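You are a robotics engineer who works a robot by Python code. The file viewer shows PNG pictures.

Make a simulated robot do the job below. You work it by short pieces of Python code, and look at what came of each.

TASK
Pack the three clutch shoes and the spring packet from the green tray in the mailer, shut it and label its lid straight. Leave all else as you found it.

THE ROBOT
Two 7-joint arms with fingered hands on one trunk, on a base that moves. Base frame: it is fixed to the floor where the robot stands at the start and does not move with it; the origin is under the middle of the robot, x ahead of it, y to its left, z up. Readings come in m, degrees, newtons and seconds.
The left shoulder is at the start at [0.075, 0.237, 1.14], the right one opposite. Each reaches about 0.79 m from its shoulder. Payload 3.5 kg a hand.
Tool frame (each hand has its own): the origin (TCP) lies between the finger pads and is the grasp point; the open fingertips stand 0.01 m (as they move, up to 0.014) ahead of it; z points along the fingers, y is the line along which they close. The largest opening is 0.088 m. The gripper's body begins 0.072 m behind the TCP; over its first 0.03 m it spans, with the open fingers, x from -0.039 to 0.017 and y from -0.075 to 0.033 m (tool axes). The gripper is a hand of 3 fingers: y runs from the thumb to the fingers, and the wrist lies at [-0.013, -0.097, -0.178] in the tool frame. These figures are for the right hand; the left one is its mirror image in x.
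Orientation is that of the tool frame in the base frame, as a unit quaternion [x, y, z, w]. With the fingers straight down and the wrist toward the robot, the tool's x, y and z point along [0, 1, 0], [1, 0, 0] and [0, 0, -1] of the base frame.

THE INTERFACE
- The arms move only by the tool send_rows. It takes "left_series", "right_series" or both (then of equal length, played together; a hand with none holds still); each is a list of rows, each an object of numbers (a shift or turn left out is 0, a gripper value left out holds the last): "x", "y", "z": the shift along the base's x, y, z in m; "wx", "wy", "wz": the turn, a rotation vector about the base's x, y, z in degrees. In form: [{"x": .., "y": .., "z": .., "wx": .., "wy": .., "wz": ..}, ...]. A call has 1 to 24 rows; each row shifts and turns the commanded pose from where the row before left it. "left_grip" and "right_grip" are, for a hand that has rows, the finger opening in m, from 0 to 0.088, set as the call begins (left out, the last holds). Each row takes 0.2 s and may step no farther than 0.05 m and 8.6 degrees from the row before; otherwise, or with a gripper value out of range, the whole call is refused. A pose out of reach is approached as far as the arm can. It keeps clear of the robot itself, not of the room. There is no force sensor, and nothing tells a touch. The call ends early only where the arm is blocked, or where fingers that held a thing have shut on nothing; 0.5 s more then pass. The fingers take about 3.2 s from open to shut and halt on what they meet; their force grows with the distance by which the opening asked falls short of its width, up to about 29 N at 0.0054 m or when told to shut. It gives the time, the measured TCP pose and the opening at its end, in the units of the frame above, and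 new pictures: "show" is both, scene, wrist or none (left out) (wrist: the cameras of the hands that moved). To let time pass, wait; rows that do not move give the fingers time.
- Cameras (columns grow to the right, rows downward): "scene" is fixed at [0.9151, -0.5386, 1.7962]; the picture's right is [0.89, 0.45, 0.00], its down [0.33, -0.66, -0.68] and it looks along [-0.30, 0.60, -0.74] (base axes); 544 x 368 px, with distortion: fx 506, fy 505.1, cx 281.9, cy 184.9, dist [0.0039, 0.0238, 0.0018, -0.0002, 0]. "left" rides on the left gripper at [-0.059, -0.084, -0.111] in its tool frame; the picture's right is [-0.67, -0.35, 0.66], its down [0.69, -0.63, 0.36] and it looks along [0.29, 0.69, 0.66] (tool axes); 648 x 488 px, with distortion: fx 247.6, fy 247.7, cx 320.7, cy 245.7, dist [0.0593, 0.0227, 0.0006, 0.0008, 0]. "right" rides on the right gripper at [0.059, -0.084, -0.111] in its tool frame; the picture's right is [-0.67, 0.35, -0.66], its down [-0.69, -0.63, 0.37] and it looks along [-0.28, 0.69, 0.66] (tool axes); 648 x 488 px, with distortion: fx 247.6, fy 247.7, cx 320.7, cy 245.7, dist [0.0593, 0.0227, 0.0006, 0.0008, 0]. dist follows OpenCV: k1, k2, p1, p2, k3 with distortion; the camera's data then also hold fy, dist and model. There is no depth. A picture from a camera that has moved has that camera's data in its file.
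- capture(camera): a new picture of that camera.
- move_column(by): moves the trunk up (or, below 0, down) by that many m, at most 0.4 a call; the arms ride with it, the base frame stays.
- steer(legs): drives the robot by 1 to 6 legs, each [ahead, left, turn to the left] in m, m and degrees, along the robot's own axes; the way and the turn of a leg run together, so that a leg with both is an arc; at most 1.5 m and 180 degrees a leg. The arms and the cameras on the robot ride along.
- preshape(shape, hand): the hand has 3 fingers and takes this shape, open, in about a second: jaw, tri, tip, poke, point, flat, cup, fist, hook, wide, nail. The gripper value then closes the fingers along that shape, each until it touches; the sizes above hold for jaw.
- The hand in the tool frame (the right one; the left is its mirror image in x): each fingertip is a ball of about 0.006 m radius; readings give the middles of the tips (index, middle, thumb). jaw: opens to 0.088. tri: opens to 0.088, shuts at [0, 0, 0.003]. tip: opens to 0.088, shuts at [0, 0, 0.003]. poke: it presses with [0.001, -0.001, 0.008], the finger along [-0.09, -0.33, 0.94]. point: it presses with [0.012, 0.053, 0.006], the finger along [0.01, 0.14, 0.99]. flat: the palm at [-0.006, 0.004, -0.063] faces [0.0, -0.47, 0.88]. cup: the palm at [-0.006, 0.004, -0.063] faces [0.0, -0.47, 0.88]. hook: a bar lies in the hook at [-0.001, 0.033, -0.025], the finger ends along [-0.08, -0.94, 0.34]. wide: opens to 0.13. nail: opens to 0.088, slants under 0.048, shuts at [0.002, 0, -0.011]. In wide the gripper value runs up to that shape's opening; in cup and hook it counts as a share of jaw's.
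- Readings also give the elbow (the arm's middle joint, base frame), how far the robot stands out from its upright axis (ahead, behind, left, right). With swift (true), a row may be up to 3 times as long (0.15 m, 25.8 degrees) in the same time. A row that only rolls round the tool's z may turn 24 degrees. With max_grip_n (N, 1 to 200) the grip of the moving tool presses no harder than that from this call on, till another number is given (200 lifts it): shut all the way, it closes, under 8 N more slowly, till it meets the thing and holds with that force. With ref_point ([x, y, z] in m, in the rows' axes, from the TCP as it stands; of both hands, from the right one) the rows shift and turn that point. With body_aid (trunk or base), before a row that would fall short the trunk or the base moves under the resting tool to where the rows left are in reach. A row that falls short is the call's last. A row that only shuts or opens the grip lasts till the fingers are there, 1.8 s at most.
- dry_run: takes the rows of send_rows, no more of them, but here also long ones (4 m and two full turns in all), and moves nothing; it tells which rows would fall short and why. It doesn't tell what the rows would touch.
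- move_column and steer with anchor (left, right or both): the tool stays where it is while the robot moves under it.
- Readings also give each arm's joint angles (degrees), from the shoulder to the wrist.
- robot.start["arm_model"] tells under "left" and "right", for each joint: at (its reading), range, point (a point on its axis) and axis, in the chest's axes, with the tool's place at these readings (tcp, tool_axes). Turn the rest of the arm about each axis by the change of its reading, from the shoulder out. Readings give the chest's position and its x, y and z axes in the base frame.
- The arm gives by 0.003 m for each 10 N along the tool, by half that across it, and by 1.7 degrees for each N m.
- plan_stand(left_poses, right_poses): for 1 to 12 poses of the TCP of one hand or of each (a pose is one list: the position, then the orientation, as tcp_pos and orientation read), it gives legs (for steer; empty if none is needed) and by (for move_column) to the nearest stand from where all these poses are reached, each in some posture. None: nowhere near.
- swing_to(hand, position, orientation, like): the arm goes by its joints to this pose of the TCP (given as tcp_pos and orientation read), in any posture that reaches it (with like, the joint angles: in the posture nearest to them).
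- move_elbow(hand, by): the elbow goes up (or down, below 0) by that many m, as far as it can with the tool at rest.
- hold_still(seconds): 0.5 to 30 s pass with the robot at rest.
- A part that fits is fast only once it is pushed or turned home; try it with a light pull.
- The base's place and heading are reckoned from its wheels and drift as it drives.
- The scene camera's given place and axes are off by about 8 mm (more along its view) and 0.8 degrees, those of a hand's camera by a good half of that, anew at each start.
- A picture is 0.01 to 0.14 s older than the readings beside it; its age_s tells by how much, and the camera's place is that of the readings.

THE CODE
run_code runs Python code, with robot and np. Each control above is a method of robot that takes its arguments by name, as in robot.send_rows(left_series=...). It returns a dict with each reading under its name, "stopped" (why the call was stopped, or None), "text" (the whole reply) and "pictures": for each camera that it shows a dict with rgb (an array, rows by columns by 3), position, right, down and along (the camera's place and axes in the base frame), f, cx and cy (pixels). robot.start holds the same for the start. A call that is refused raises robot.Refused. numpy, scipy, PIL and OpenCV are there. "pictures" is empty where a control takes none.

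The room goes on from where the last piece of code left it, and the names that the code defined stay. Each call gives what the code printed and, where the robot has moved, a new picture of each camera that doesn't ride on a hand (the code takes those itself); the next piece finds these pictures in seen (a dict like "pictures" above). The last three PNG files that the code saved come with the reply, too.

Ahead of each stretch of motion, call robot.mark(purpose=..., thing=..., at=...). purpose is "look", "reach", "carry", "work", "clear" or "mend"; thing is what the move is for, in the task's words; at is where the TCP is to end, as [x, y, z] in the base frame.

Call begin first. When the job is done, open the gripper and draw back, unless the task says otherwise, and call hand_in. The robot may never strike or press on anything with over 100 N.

Request:
begin()

```text
The code runs in /workdir/runs/start0.
clock: 0.0
left_tcp_pos: [0.539, 0.2395, 0.9468]
left_orientation: [0.707, 0.708, -0.001, 0.001]
left_opening: 0.0877
left_shape: jaw
left_fingertips: [[-0.0055, 0.0489, 0.0014], [0.0086, 0.0502, 0.003], [0.0, -0.0502, 0.0013]]
left_joint angles: [65.0, 71.1, -51.7, 115.2, 79.6, -86.9, 86.5]
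left_elbow: [0.2621, 0.4768, 1.117]
right_tcp_pos: [0.4421, -0.1488, 0.9497]
right_orientation: [0.707, 0.707, -0.001, -0.001]
right_opening: 0.0876
right_shape: jaw
right_fingertips: [[0.0049, 0.0489, 0.0015], [-0.0095, 0.0486, 0.0033], [0.0004, -0.0498, 0.0013]]
right_joint angles: [90.3, 68.3, -80.5, 135.7, -156.6, 94.7, -114.4]
right_elbow: [0.2952, -0.4381, 1.1855]
trunk travel left (down, up): [-0.215, 0.24]
robot x, y, heading: [-0.0002, 0.0011, -0.0]
stands out: [0.603, 0.253, 0.544, 0.507]
chest position: [0.0206, 0.0004, 1.1362]
chest axes: [[0.9878, 0.0, -0.1555], [0.0, 1.0, -0.0003], [0.1555, 0.0003, 0.9878]]
at 0 s; pictures: scene
```

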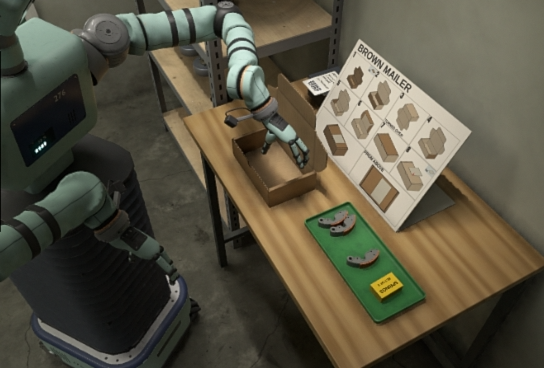

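```python
from PIL import Image
import cv2, json
print(robot.start.keys())
print(robot.start['text'])
print(json.dumps(robot.start['arm_model'],default=str))
def save(p,name,s=2):
    im=Image.fromarray(p['rgb']); im=im.resize((im.width*s,im.height*s),Image.LANCZOS); im.save(name)
P={}
for c in ['scene','left','right']:
    r=robot.capture(camera=c)
    P[c]=r['pictures'][c]
    print(c,{k:v for k,v in P[c].items() if k!='rgb'})
    save(P[c],c+'.png',3 if c=='scene' else 2)
```

```text
dict_keys(['stopped', 'text', 'clock', 'left_tcp_pos', 'left_orientation', 'left_opening', 'left_shape', 'left_fingertips', 'left_joint angles', 'left_elbow', 'right_tcp_pos', 'right_orientation', 'right_opening', 'right_shape', 'right_fingertips', 'right_joint angles', 'right_elbow', 'trunk travel left (down, up)', 'robot x, y, heading', 'stands out', 'chest position', 'chest axes', 'pictures', 'arm_model'])
clock: 0.0
left_tcp_pos: [0.539, 0.2395, 0.9468]
left_orientation: [0.707, 0.708, -0.001, 0.001]
left_opening: 0.0877
left_shape: jaw
left_fingertips: [[-0.0055, 0.0489, 0.0014], [0.0086, 0.0502, 0.003], [0.0, -0.0502, 0.0013]]
left_joint angles: [65.0, 71.1, -51.7, 115.2, 79.6, -86.9, 86.5]
left_elbow: [0.2621, 0.4768, 1.117]
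right_tcp_pos: [0.4421, -0.1488, 0.9497]
right_orientation: [0.707, 0.707, -0.001, -0.001]
right_opening: 0.0876
right_shape: jaw
right_fingertips: [[0.0049, 0.0489, 0.0015], [-0.0095, 0.0486, 0.0033], [0.0004, -0.0498, 0.0013]]
right_joint angles: [90.3, 68.3, -80.5, 135.7, -156.6, 94.7, -114.4]
right_elbow: [0.2952, -0.4381, 1.1855]
trunk travel left (down, up): [-0.215, 0.24]
robot x, y, heading: [-0.0002, 0.0011, -0.0]
stands out: [0.603, 0.253, 0.544, 0.507]
chest position: [0.0206, 0.0004, 1.1362]
chest axes: [[0.9878, 0.0, -0.1555], [0.0, 1.0, -0.0003], [0.1555, 0.0003, 0.9878]]
{"left": {"at": [64.97, 71.09, -51.67, 115.17, 79.6, -86.93, 86.51], "range": [[-66.0, 170.0], [-23.0, 147.0], [-147.0, 147.0], [2.0, 144.0], [-164.0, 164.0], [-164.0, 164.0], [-172.0, 172.0]], "point": [[0.0361, 0.1727, 0.0008], [0.0541, 0.2367, 0.0119], [0.1023, 0.313, 0.0121], [0.239, 0.476, 0.0169], [0.3117, 0.415, 0.0308], [0.4147, 0.2521, 0.0564], [0.4543, 0.2521, 0.0183]], "axis": [[0.001, -0.9553, -0.2958], [0.4202, -0.268, 0.867], [-0.5339, -0.8456, -0.0027], [0.1254, -0.0761, -0.9892], [-0.5298, 0.8378, -0.1316], [-0.9598, -0.0532, -0.2757], [-0.7204, 0.0, 0.6936]], "slides": [false, false, false, false, false, false, false], "tcp": [0.5384, 0.2394, -0.1039], "tool_axes": [[-0.0004, 1.0, -0.0005], [0.9875, 0.0005, 0.1579], [0.1579, -0.0004, -0.9875]]}, "right": {"at": [90.32, 68.27, -80.46, 135.74, -156.57, 94.74, -114.39], "range": [[-66.0, 170.0], [-23.0, 147.0], [-147.0, 147.0], [2.0, 144.0], [-164.0, 164.0], [-164.0, 164.0], [-172.0, 172.0]], "point": [[0.0361, -0.1734, 0.0007], [0.056, -0.2348, 0.0199], [0.1127, -0.3019, 0.0411], [0.267, -0.4398, 0.0902], [0.3034, -0.3519, 0.078], [0.32, -0.1614, 0.0428], [0.3596, -0.1614, 0.0046]], "axis": [[-0.0009, -0.9554, 0.2952], [0.0087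, -0.2952, -0.9554], [0.6274, -0.7424, 0.2351], [-0.1376, 0.1915, 0.9718], [0.0856, 0.9798, -0.1809], [-0.1877, 0.358, -0.9147], [0.7198, 0.001, -0.6942]], "slides": [false, false, false, false, false, false, false], "tcp": [0.4436, -0.1486, -0.1176], "tool_axes": [[-0.0007, 1.0, 0.0006], [0.9876, 0.0006, 0.1571], [0.1571, 0.0007, -0.9876]]}}
scene {'position': array([ 0.9151, -0.5386,  1.7962]), 'right': array([0.8941, 0.448 , 0.    ]), 'down': array([ 0.3301, -0.6587, -0.6761]), 'along': array([-0.3029,  0.6045, -0.7368]), 'f': 506.0, 'cx': 281.9, 'cy': 184.9, 'fy': 505.1, 'dist': array([ 0.0039,  0.0238,  0.0018, -0.0002,  0.    ]), 'model': 'radial', 'age_s': 0.092}
left {'position': array([0.4528, 0.1805, 1.0587]), 'right': array([-0.3494, -0.6707, -0.6543]), 'down': array([-0.63  ,  0.685 , -0.3659]), 'along': array([ 0.6935,  0.2844, -0.6619]), 'f': 247.6, 'cx': 320.7, 'cy': 245.7, 'fy': 247.7, 'dist': array([0.0593, 0.0227, 0.0006, 0.0008, 0.    ]), 'model': 'radial', 'age_s': 0.09}
right {'position': array([ 0.3599, -0.0893,  1.0586]), 'right': array([ 0.3501, -0.6699,  0.6547]), 'down': array([-0.6298, -0.6857, -0.365 ]), 'along': array([ 0.6934, -0.2845, -0.662 ]), 'f': 247.6, 'cx': 320.7, 'cy': 245.7, 'fy': 247.7, 'dist': array([0.0593, 0.0227, 0.0006, 0.0008, 0.    ]), 'model': 'radial', 'age_s': 0.105}
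at 0 s; pictures: scene.png, left.png, right.png
```

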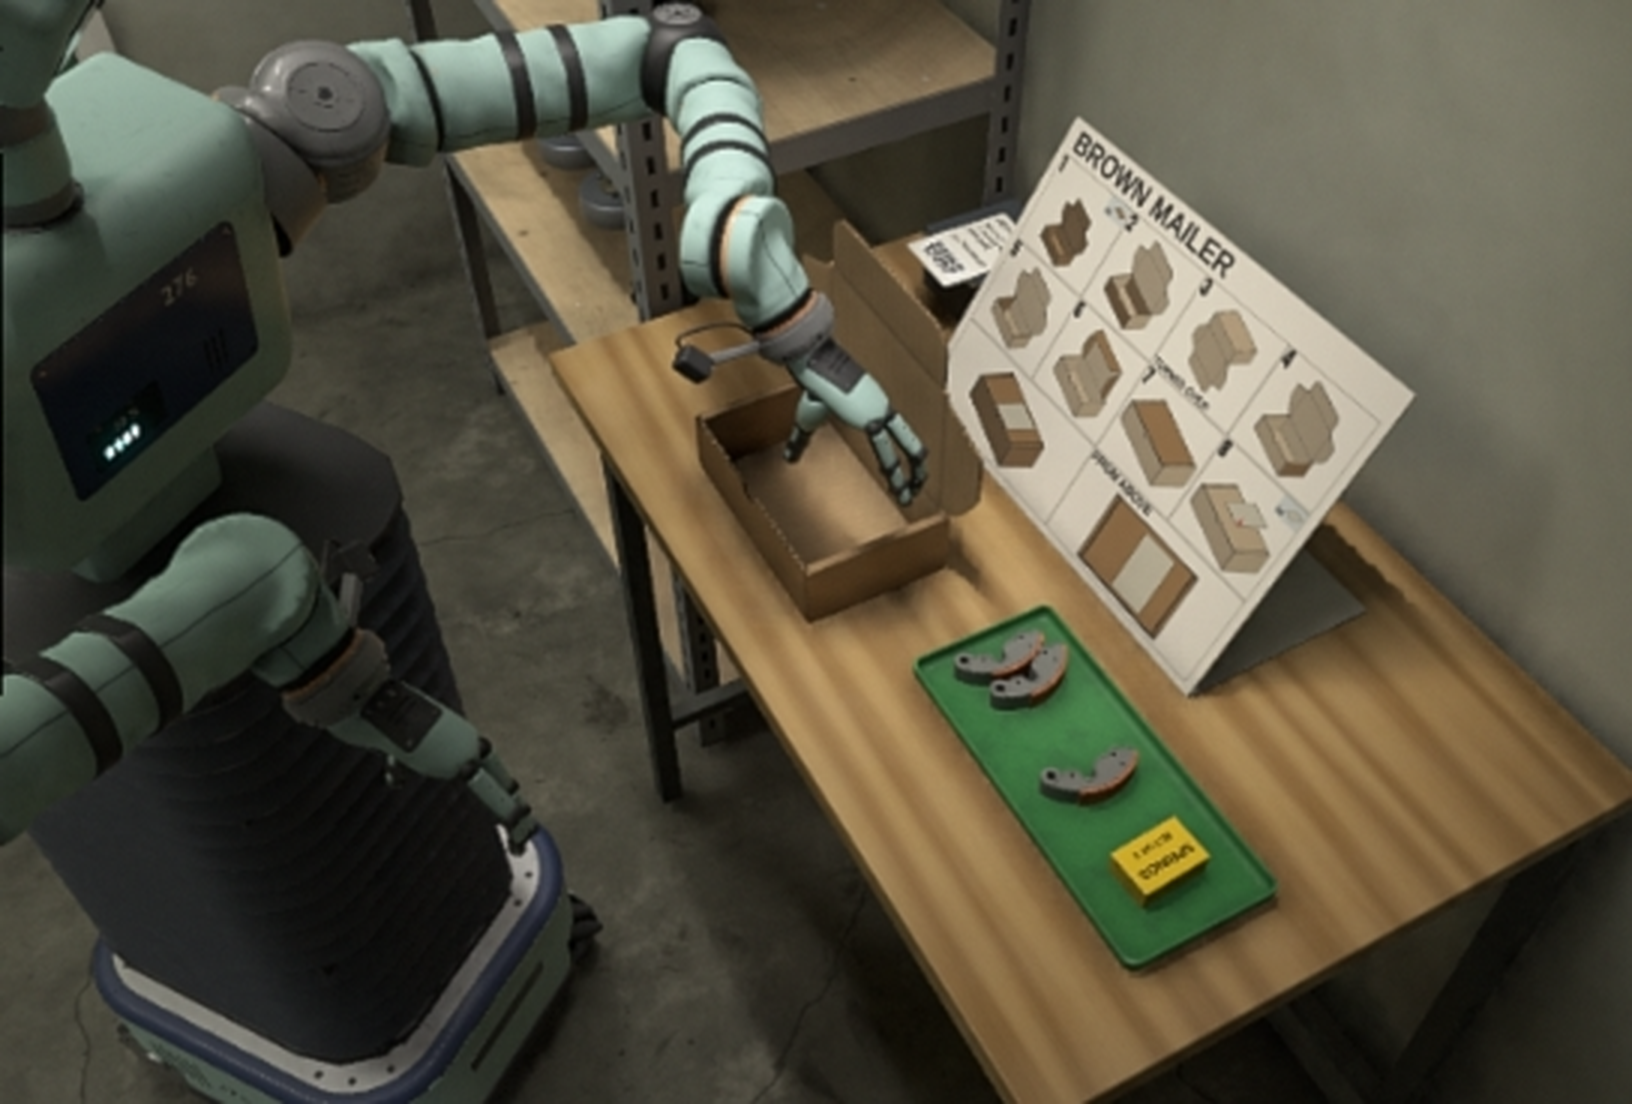

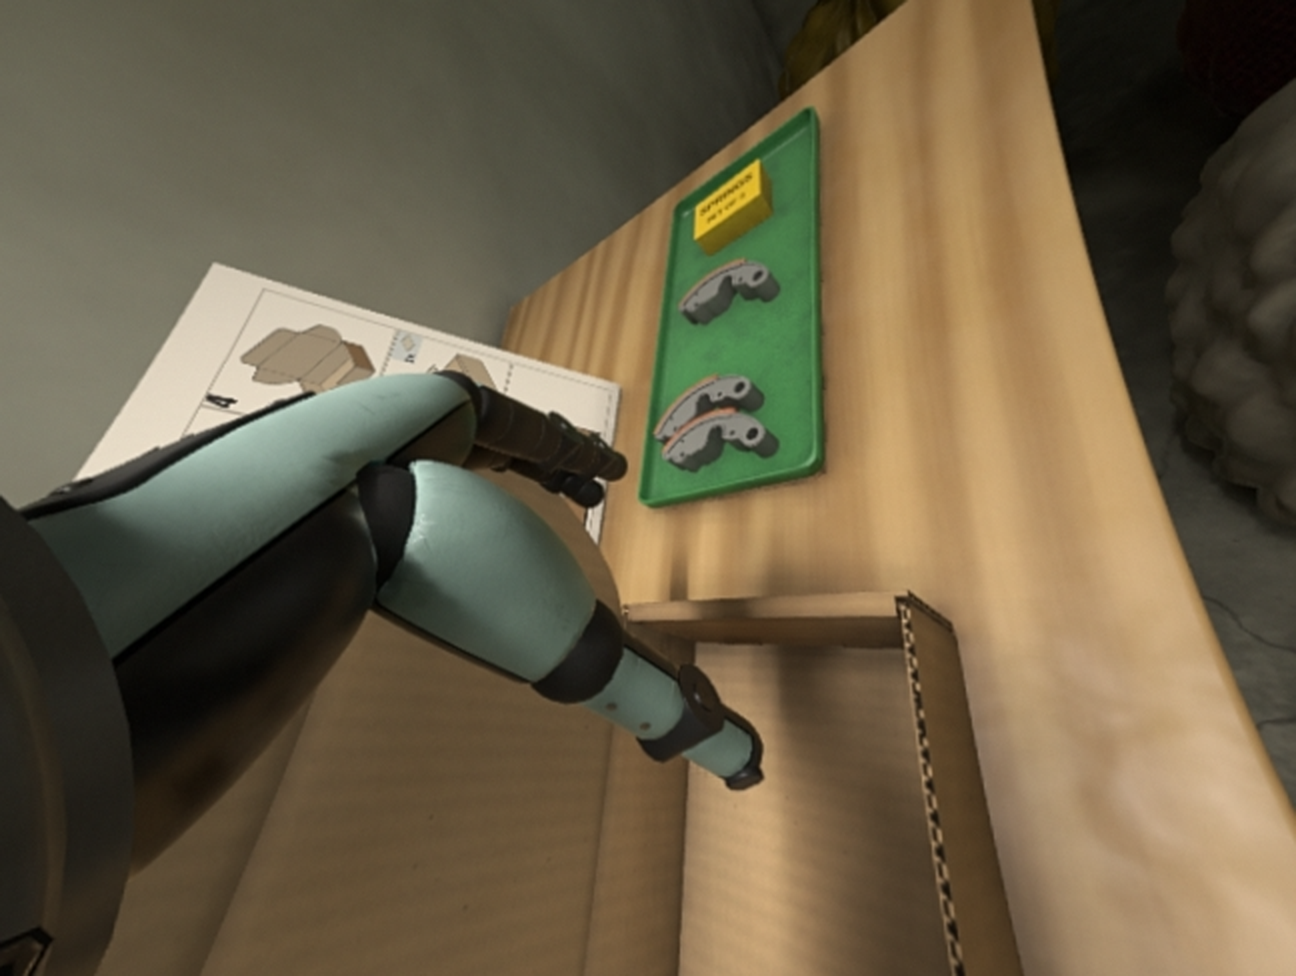

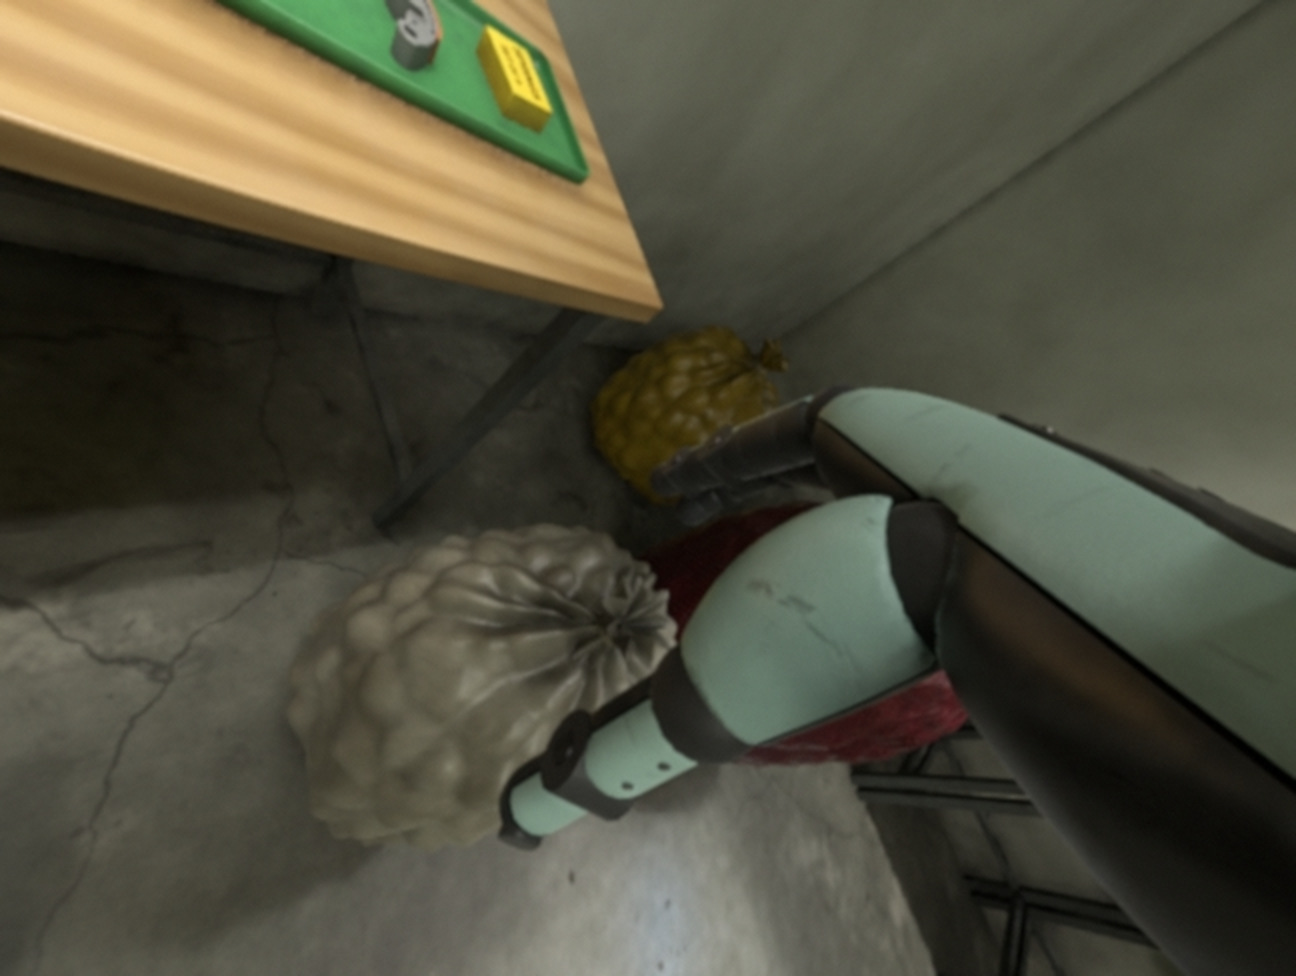

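```python
def avg(cam,n=8):
    ps=[robot.capture(camera=cam)['pictures'][cam] for _ in range(n)]
    p=dict(ps[0]); p['rgb']=np.mean([q['rgb'].astype(float) for q in ps],0).round().astype(np.uint8)
    return p
def crop(p,box,name,s=6,gamma=1.0):
    a=p['rgb']
    if gamma!=1: a=(255*(a/255.)**gamma).astype(np.uint8)
    im=Image.fromarray(a).crop(box); im=im.resize((int(im.width*s),int(im.height*s)),Image.BICUBIC); im.save(name)
S=avg('scene',12)
print(np.abs(S['rgb'].astype(int)-P['scene']['rgb']).mean())
crop(S,(305,30,485,240),'a.png',6)
crop(S,(220,55,360,215),'b.png',7,0.8)
crop(S,(295,190,435,330),'c.png',7)
```

```text
0.5919034393648764
at 0 s; pictures: a.png, b.png, c.png
```

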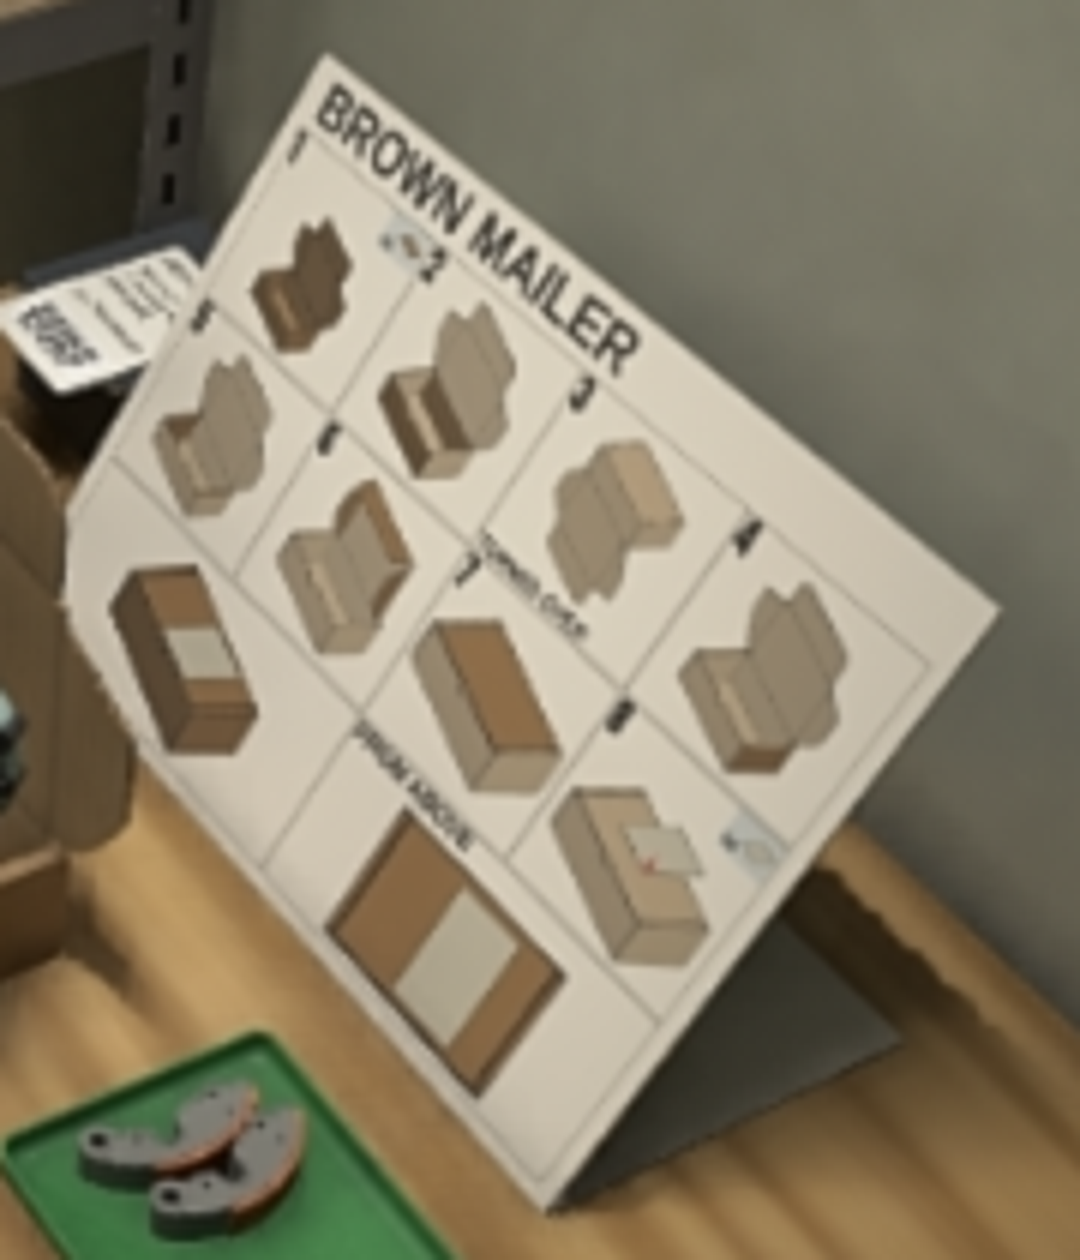

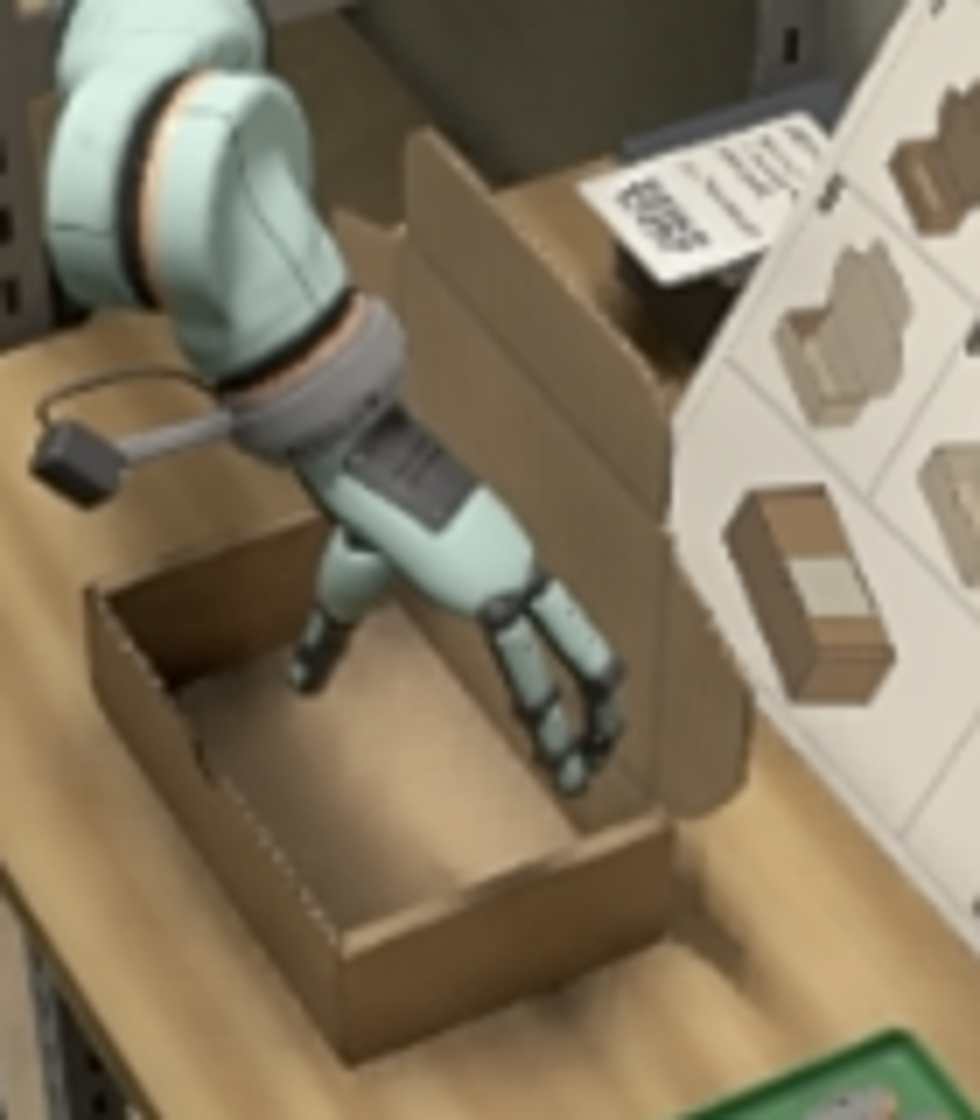

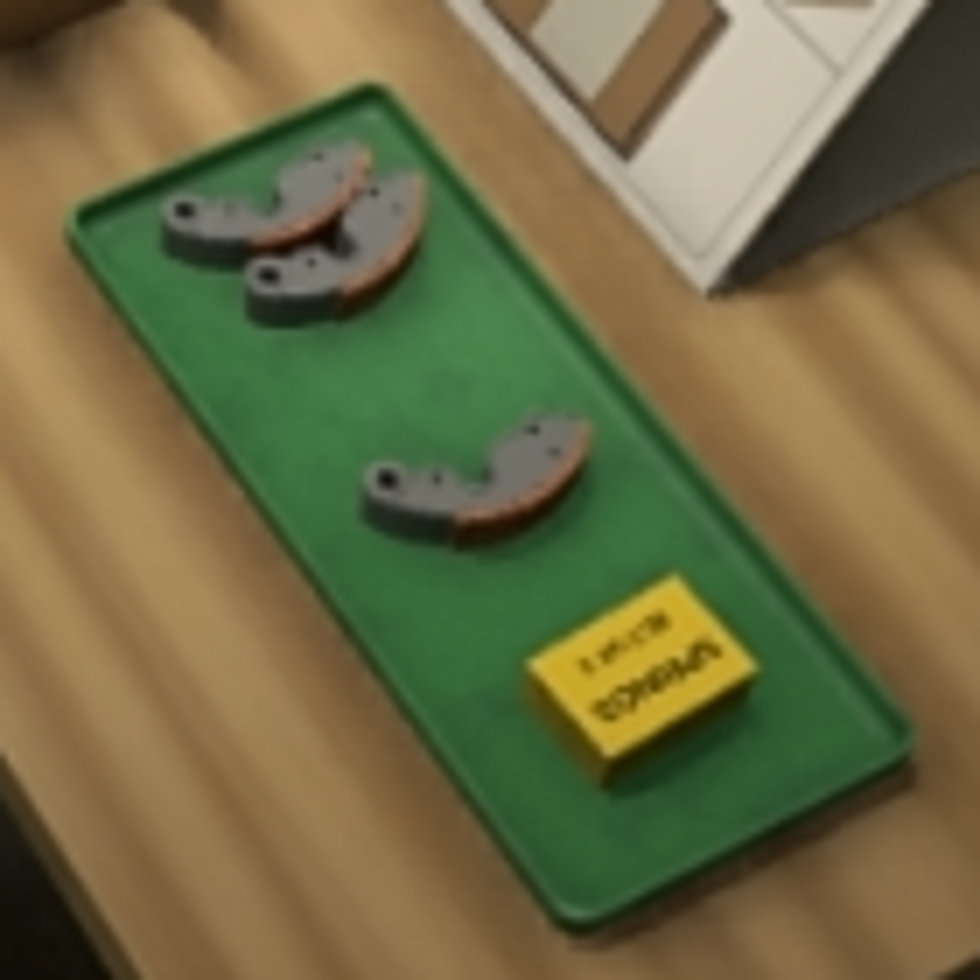

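```python
from scipy.spatial.transform import Rotation as Rot
np.set_printoptions(precision=4,suppress=True,linewidth=150)
def Kof(p): return np.array([[p['f'],0,p['cx']],[0,p['fy'],p['cy']],[0,0,1.]])
def Rof(p): return np.array([p['right'],p['down'],p['along']])
def ray(p,uv):
    n=cv2.undistortPointsIter(np.array([[uv]],float),Kof(p),np.array(p['dist'],float),None,None,(cv2.TERM_CRITERIA_COUNT|cv2.TERM_CRITERIA_EPS,100,1e-10))[0,0]
    d=Rof(p).T@np.array([n[0],n[1],1]); return np.array(p['position']),d/np.linalg.norm(d)
def onz(p,uv,z):
    o,d=ray(p,uv); return o+d*(z-o[2])/d[2]
def proj(p,X):
    X=np.atleast_2d(X); c=(X-p['position'])@Rof(p).T
    x=c[:,0]/c[:,2]; y=c[:,1]/c[:,2]; k1,k2,p1,p2,k3=p['dist']; r2=x*x+y*y
    f=1+k1*r2+k2*r2**2+k3*r2**3
    u=(x*f+2*p1*x*y+p2*(r2+2*x*x))*p['f']+p['cx']; v=(y*f+p1*(r2+2*y*y)+2*p2*x*y)*p['fy']+p['cy']
    u=np.where(c[:,2]>0,u,-1e4)
    return np.stack([u,v],1)
def tri(*obs):
    A=np.zeros((3,3));b=np.zeros(3);rs=[]
    for p,uv in obs:
        o,d=ray(p,uv);M=np.eye(3)-np.outer(d,d);A+=M;b+=M@o;rs.append((o,M))
    X=np.linalg.solve(A,b); return X,[round(float(np.linalg.norm(M@(X-o))),4) for o,M in rs]
def c2p(xy,box=(0,0),s=1): return (box[0]+(xy[0]+.5)/s-.5, box[1]+(xy[1]+.5)/s-.5)
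src=np.float32([c2p(q,(305,30),6) for q in [(326,52),(1001,608),(548,1212),(35,590)]])
H=cv2.getPerspectiveTransform(src,np.float32([[0,0],[1300,0],[1300,1100],[0,1100]]))
Image.fromarray(cv2.warpPerspective(S['rgb'],H,(1300,1100),flags=cv2.INTER_CUBIC)).save('a.png')
L=avg('left');Rr=avg('right')
s3=lambda x,y:c2p((x,y),s=3); s2=lambda x,y:c2p((x,y),s=2)
print('table corner',tri((S,s3(1022,1140)),(Rr,s2(662,305))))
print('tray near right',tri((S,s3(1133,965)),(L,s2(813,108)),(Rr,s2(586,176))), tri((L,s2(813,108)),(Rr,s2(586,176))))
print('tray near left',tri((S,s3(914,662)),(L,s2(820,470))))
print('tray far left',tri((S,s3(1045,606)),(L,s2(643,502))))
print('box front right top',tri((S,c2p((343,945),(220,55),7)),(L,s2(908,593))))
print('box front right bot',tri((S,c2p((352,1066),(220,55),7)),(L,s2(955,632))))
print('box back right top',tri((S,c2p((672,822),(220,55),7)),(L,s2(625,605))))
crop(L,(280,260,540,488),'b.png',5,0.8)
crop(L,(300,40,440,270),'c.png',5)
```

```text
table corner (array([ 0.8439, -0.1257,  0.7982]), [0.009, 0.009])
tray near right (array([0.8648, 0.0091, 0.8164]), [0.0028, 0.0044, 0.0059]) (array([0.8514, 0.0113, 0.8237]), [0.0031, 0.0031])
tray near left (array([0.6158, 0.184 , 0.8174]), [0.0009, 0.0009])
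tray far left (array([0.6907, 0.2839, 0.8233]), [0.0007, 0.0007])
box front right top (array([0.516 , 0.1903, 0.876 ]), [0.0026, 0.0026])
box front right bot (array([0.5171, 0.1921, 0.8085]), [0.0024, 0.0024])
box back right top (array([0.5933, 0.2953, 0.8768]), [0.0015, 0.0015])
at 0 s; pictures: a.png, b.png, c.png
```

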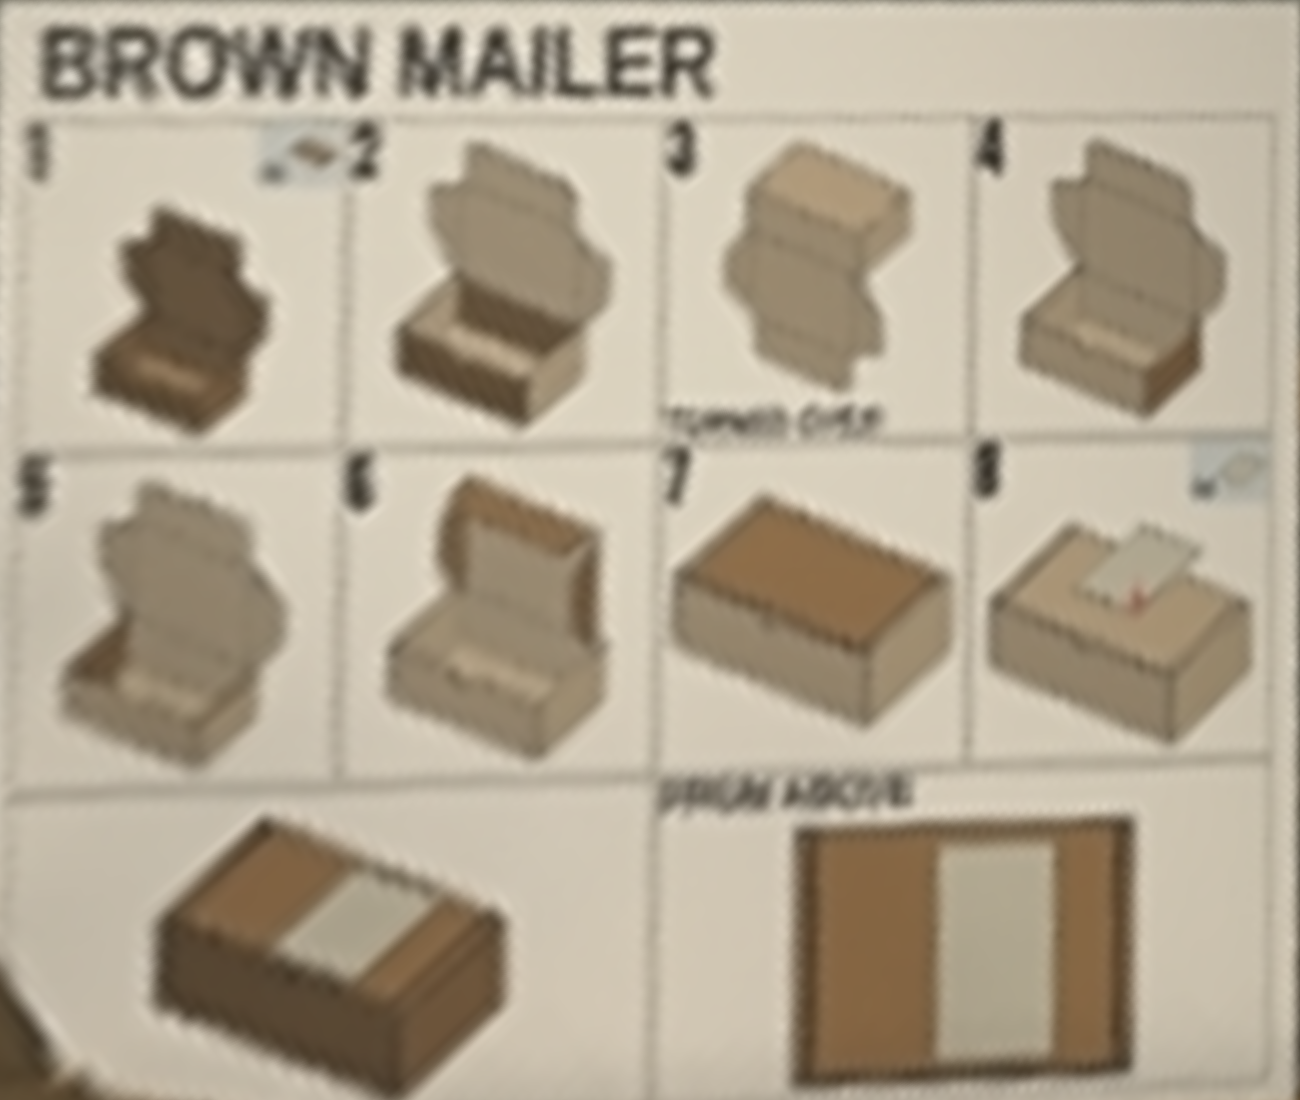

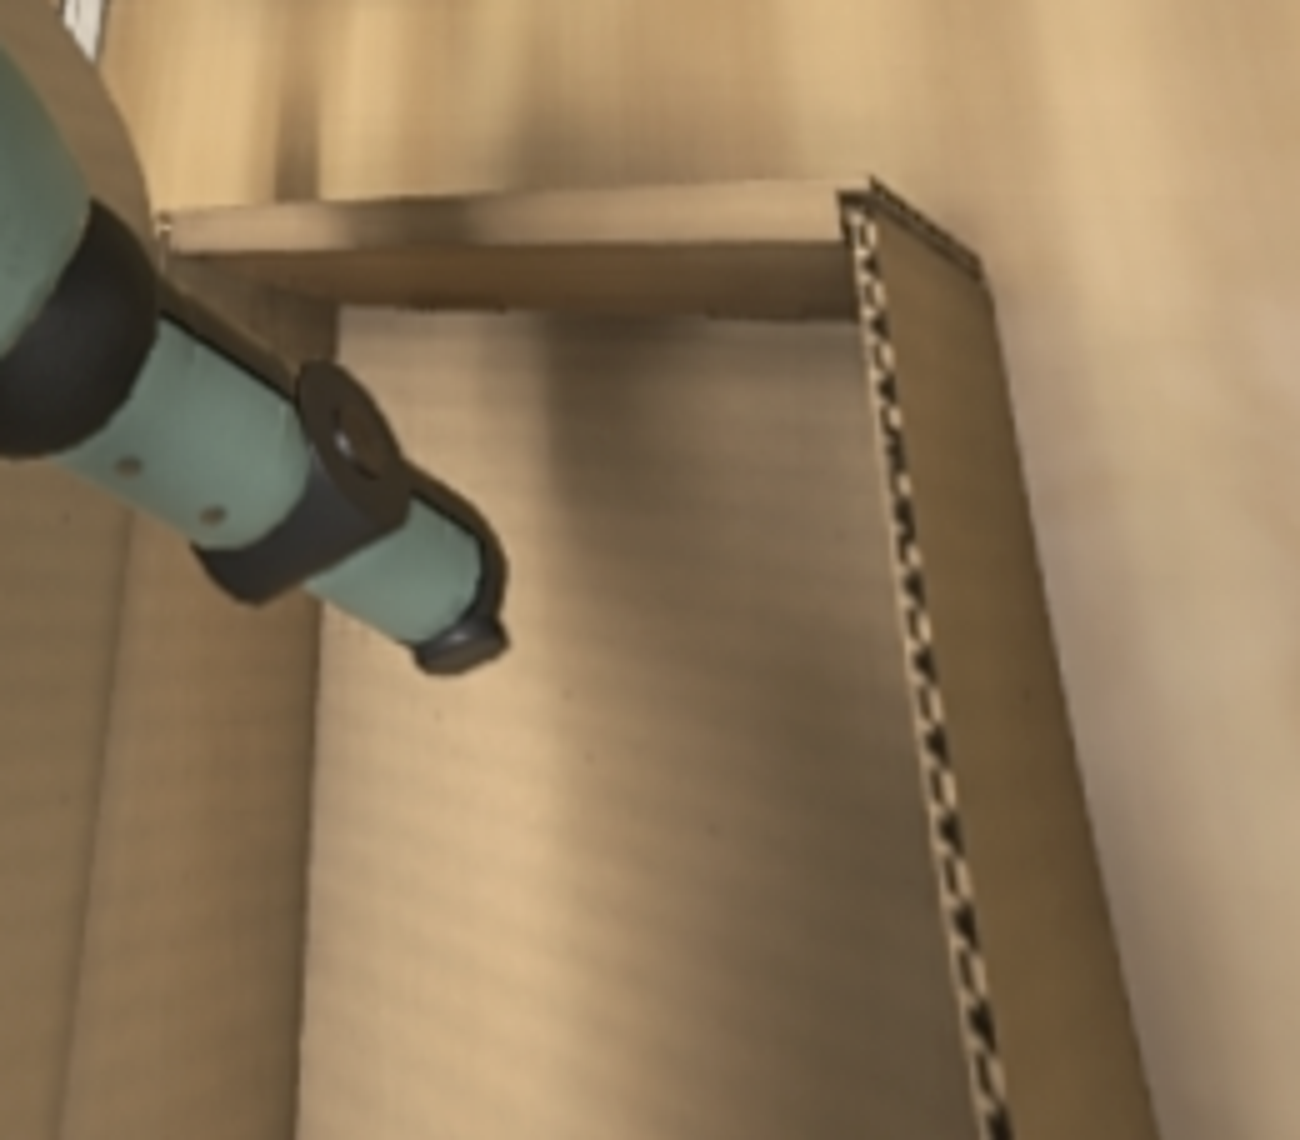

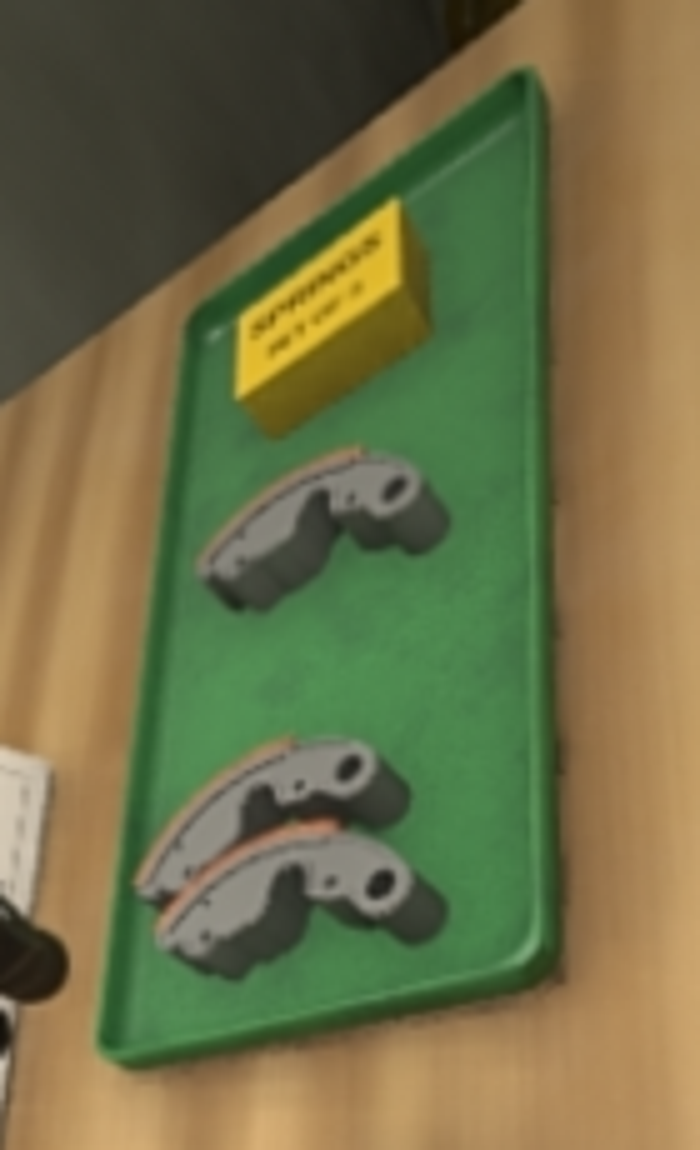

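```python
from PIL import ImageDraw
def ortho(p,z,xr,yr,res,name=None,O=np.zeros(2),ang=0,grid=0.05,gamma=1):
    # picture right = e1, up = e2 ; e1 at angle ang in base
    e1=np.array([np.cos(np.radians(ang)),np.sin(np.radians(ang))]);e2=np.array([-e1[1],e1[0]])
    xs=np.arange(xr[0],xr[1],res);ys=np.arange(yr[1],yr[0],-res)
    X,Y=np.meshgrid(xs,ys);W=O+X[...,None]*e1+Y[...,None]*e2
    uv=proj(p,np.c_[W.reshape(-1,2),np.full(X.size,z)]).reshape(X.shape+(2,)).astype(np.float32)
    a=cv2.remap(p['rgb'],uv[...,0],uv[...,1],cv2.INTER_CUBIC)
    if gamma!=1: a=(255*(a/255.)**gamma).astype(np.uint8)
    im=Image.fromarray(a);d=ImageDraw.Draw(im,'RGBA')
    if grid:
        for g in np.arange(np.ceil(xr[0]/grid)*grid,xr[1],grid):
            c=(g-xr[0])/res;d.line([(c,0),(c,im.height)],fill=(0,255,255,70));d.text((c+2,2),'%.2f'%g,fill=(255,255,0))
        for g in np.arange(np.ceil(yr[0]/grid)*grid,yr[1],grid):
            c=(yr[1]-g)/res;d.line([(0,c),(im.width,c)],fill=(0,255,255,70));d.text((2,c+2),'%.2f'%g,fill=(255,255,0))
    if name: im.save(name)
    return im
ortho(S,0.808,(-0.4,1.1),(-0.1,1.3),0.00125,'a.png',ang=-36,grid=0.1)
ortho(S,0.0,(-1.2,1.2),(-0.6,1.6),0.002,'b.png',ang=-36,grid=0.1,gamma=0.6)
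ortho(Rr,0.0,(-0.4,2.0),(-1.0,1.2),0.002,'c.png',ang=-36,grid=0.1,gamma=0.7)
```

```text
at 0 s; pictures: a.png, b.png, c.png
```

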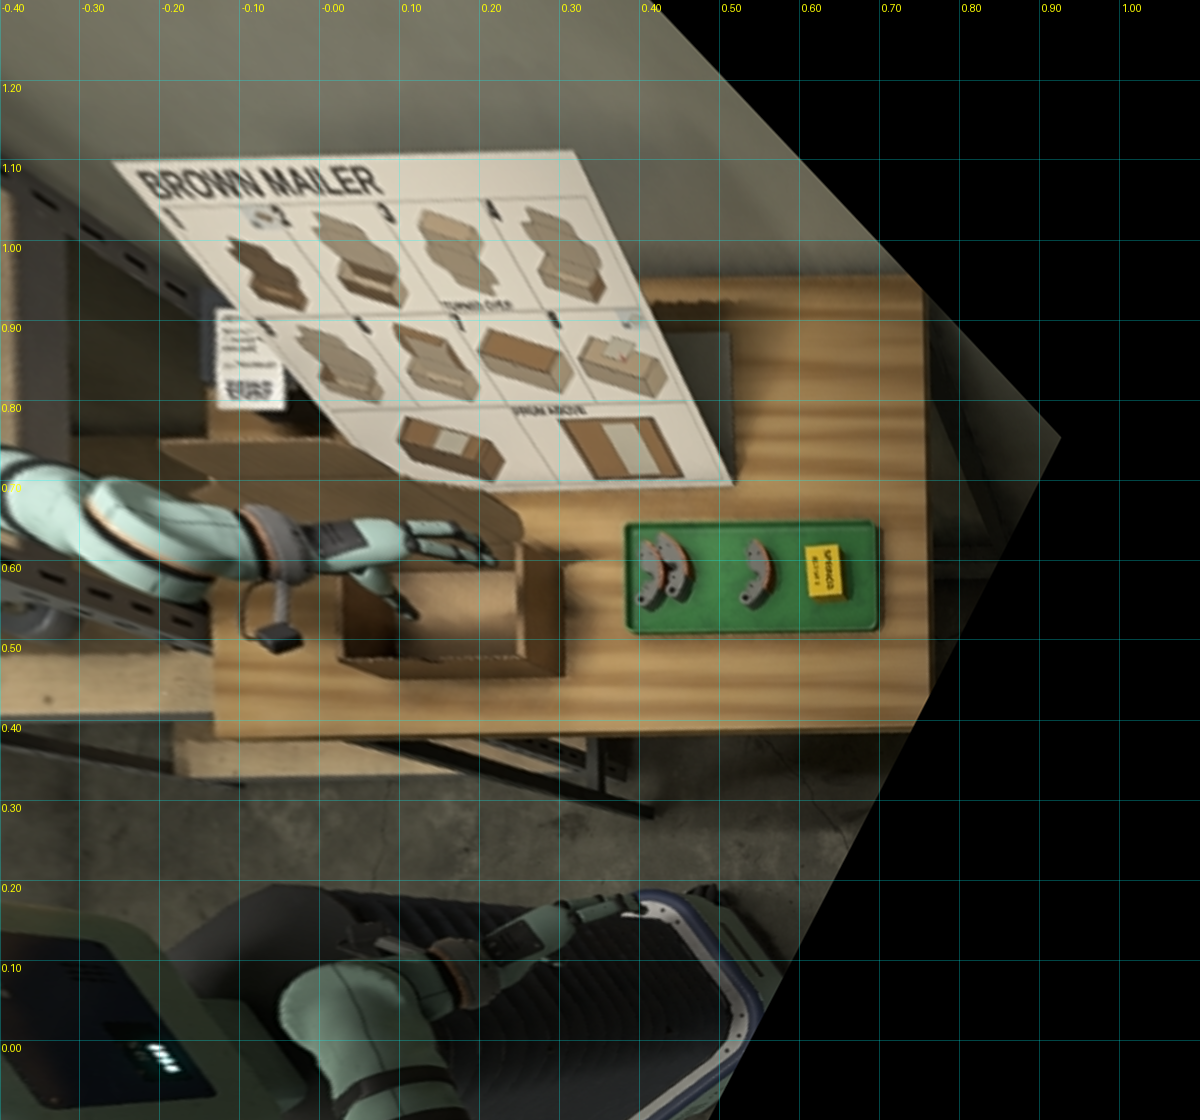

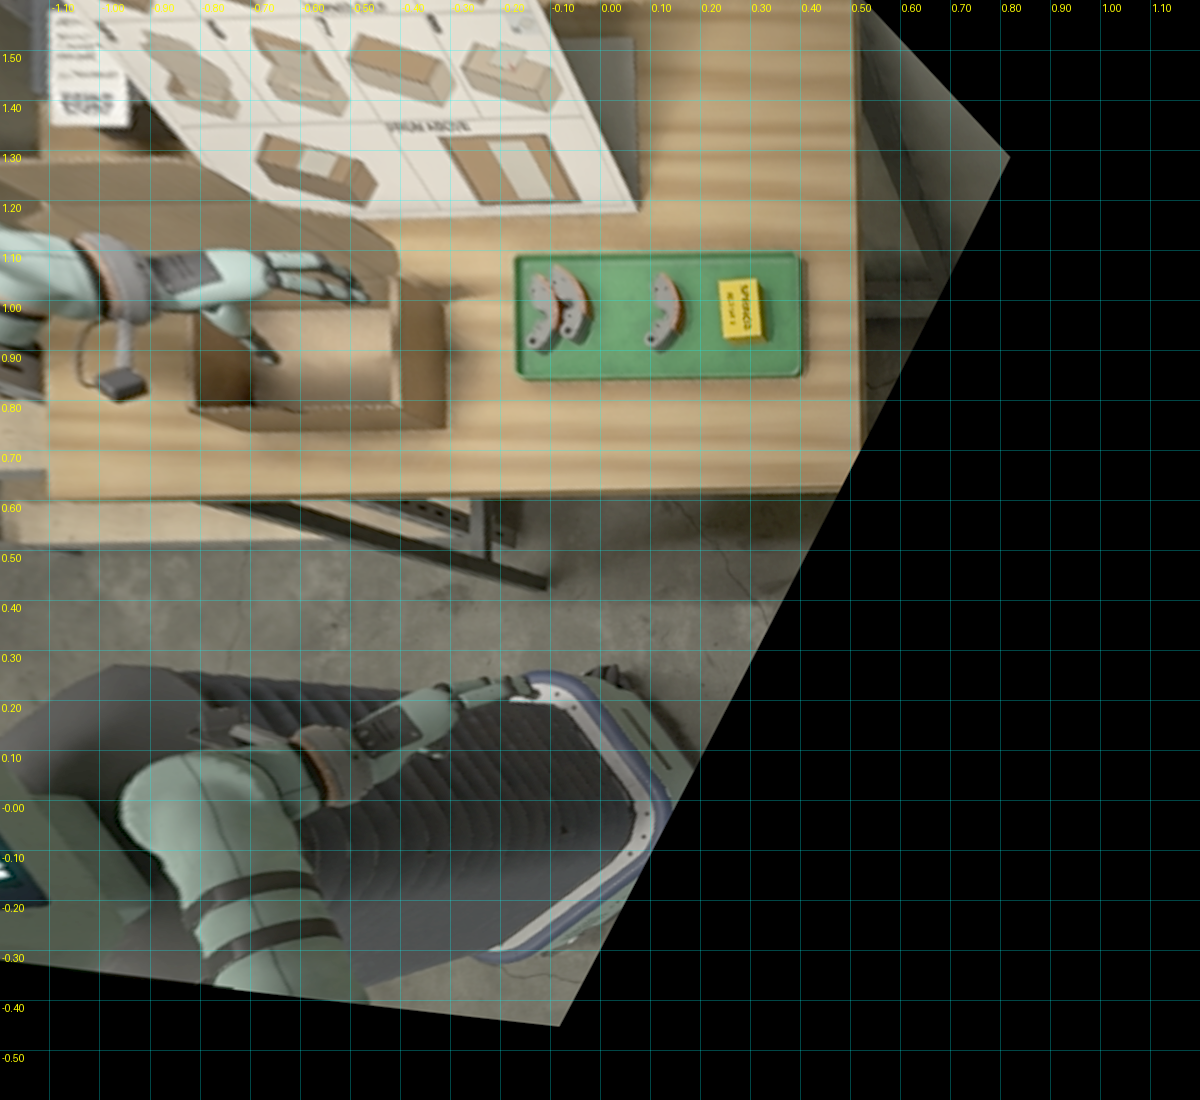

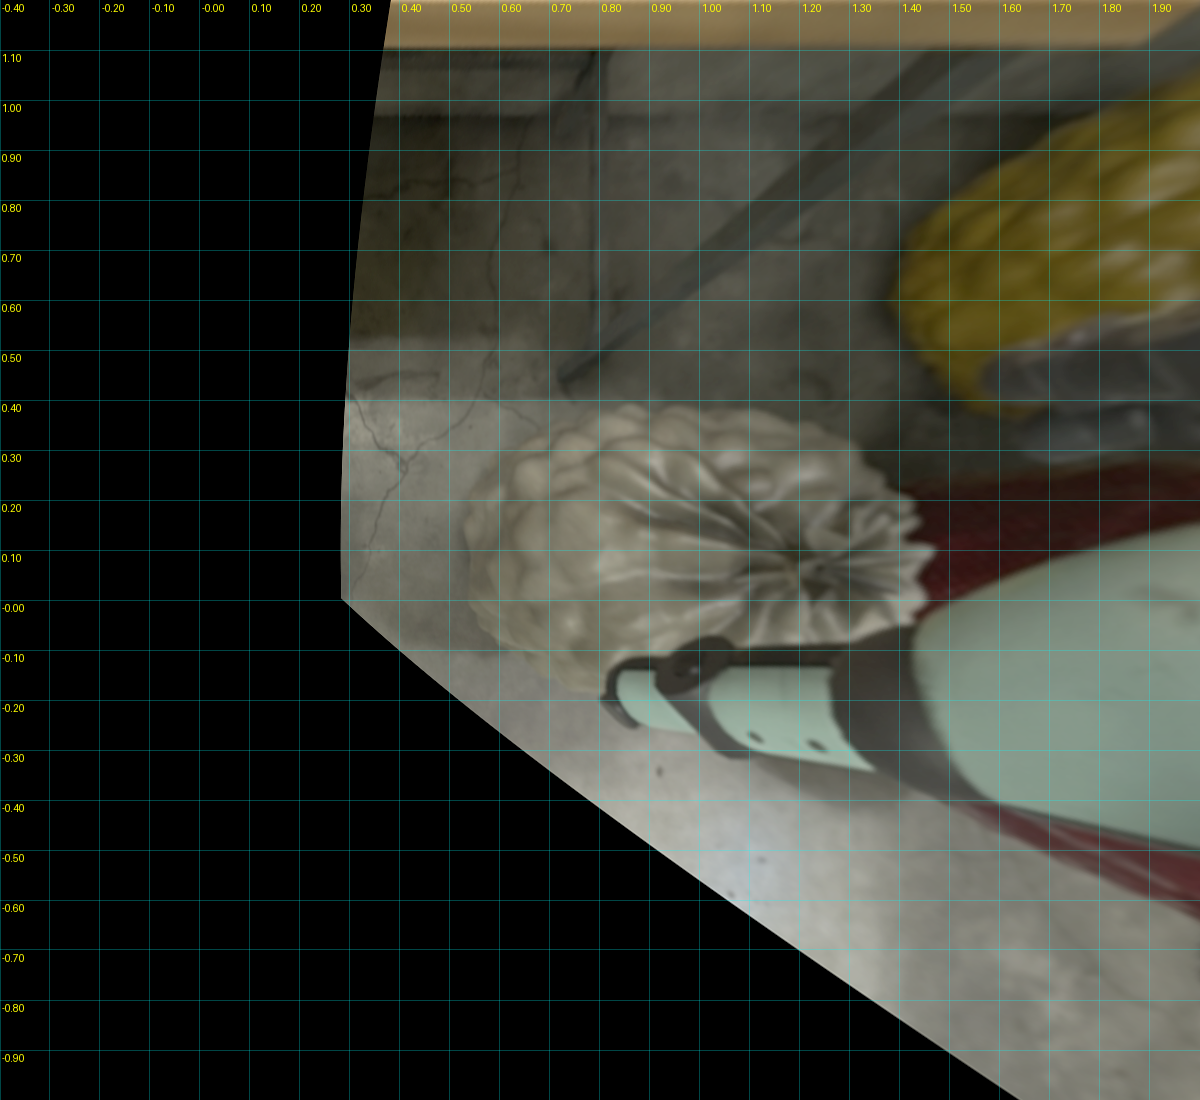

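```python
ANG=-35.4
def mkT(a):
    a=np.radians(a); return np.array([[np.cos(a),-np.sin(a),0],[np.sin(a),np.cos(a),0],[0,0,1]])
T=mkT(ANG)   # table -> base
tb=lambda X:np.asarray(X,float)@T.T
bt=lambda X:np.asarray(X,float)@T
sc=lambda x,y:c2p((x,y),(295,190),7); lc=lambda x,y:c2p((x,y),(300,40),5)
for n,a,b in [('hole1',sc(184,210),lc(381,884)),('hole2',sc(268,274),lc(348,767)),('hole3',sc(388,479),lc(396,489)),
 ('pk nl',sc(527,663),lc(403,283)),('pk nr',sc(609,757),lc(398,197)),('pk fl',sc(675,574),lc(236,402)),('pk fr',sc(759,667),lc(238,315))]:
    X,e=tri((S,a),(L,b)); print(n,bt(X),e)
i1=ortho(L,0.83,(0.37,0.72),(0.48,0.66),0.0003,ang=ANG,grid=0.02)
i2=ortho(S,0.83,(0.37,0.72),(0.48,0.66),0.0003,ang=ANG,grid=0.02)
def stack(ims,name,v=True):
    W=max(i.width for i in ims) if v else sum(i.width for i in ims);Hh=sum(i.height for i in ims) if v else max(i.height for i in ims)
    o=Image.new('RGB',(W,Hh));c=0
    for i in ims:
        o.paste(i,(0,c) if v else (c,0));c+=i.height if v else i.width
    o.save(name)
stack([i1,i2],'a.png')
def onplane(p,uv,P0,n):
    o,d=ray(p,uv);o=bt(o);d=bt(d);n=np.array(n,float);return o+d*((np.array(P0)-o)@n)/(d@n)
sb=lambda x,y:c2p((x,y),(220,55),7)
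for n,q in [('FLtop',sb(88,588)),('FRtop',sb(345,955)),('BRtop',sb(672,822))]: print(n,bt(onz(S,q,0.876)))
for n,q in [('FLbot',sb(93,685)),('FRbot',sb(352,1066)),('BRbot',sb(668,935))]: print(n,bt(onz(S,q,0.808)))
print('lid top right',onplane(S,sb(668,528),(0.298,0,0),(1,0,0)),'lid hinge right',onplane(S,sb(660,808),(0.298,0,0),(1,0,0)))
print('lid top left',onplane(S,sb(408,232),(0.103,0,0),(1,0,0)),'tuck top left',onplane(S,sb(425,126),(0.115,0,0),(1,0,0)))
for z in (0.86,0.88,0.90,0.92):
    print(z,[bt(onz(S,q,z)) for q in (sb(578,187),sb(664,286),sb(808,112))])
```

```text
hole1 [0.4214 0.5387 0.8321] [0.0023, 0.0023]
hole2 [0.4591 0.5492 0.8322] [0.002, 0.002]
hole3 [0.5484 0.5394 0.8303] [0.0013, 0.0013]
pk nl [0.6275 0.5389 0.8315] [0.001, 0.001]
pk nr [0.6669 0.5417 0.8319] [0.0008, 0.0008]
pk fl [0.6228 0.5989 0.8321] [0.0008, 0.0008]
pk fr [0.6634 0.6009 0.8332] [0.0006, 0.0006]
FLtop [0.0993 0.4486 0.876 ]
FRtop [0.3152 0.4497 0.876 ]
BRtop [0.313  0.5833 0.876 ]
FLbot [0.0824 0.453  0.808 ]
FRbot [0.3099 0.4538 0.808 ]
BRbot [0.3083 0.5882 0.808 ]
lid top right [0.298  0.5833 1.0051] lid hinge right [0.298  0.5875 0.8676]
lid top left [0.103  0.5866 0.9985] tuck top left [0.115  0.5875 1.0525]
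0.86 [array([-0.0566,  0.7543,  0.86  ]), array([0.0226, 0.7518, 0.86  ]), array([-0.0573,  0.8745,  0.86  ])]
0.88 [array([-0.0328,  0.7401,  0.88  ]), array([0.0447, 0.7376, 0.88  ]), array([-0.0335,  0.8577,  0.88  ])]
0.9 [array([-0.009,  0.726,  0.9  ]), array([0.0669, 0.7235, 0.9   ]), array([-0.0097,  0.841 ,  0.9   ])]
0.92 [array([0.0148, 0.7118, 0.92  ]), array([0.089 , 0.7094, 0.92  ]), array([0.0142, 0.8242, 0.92  ])]
at 0 s; pictures: a.png
```

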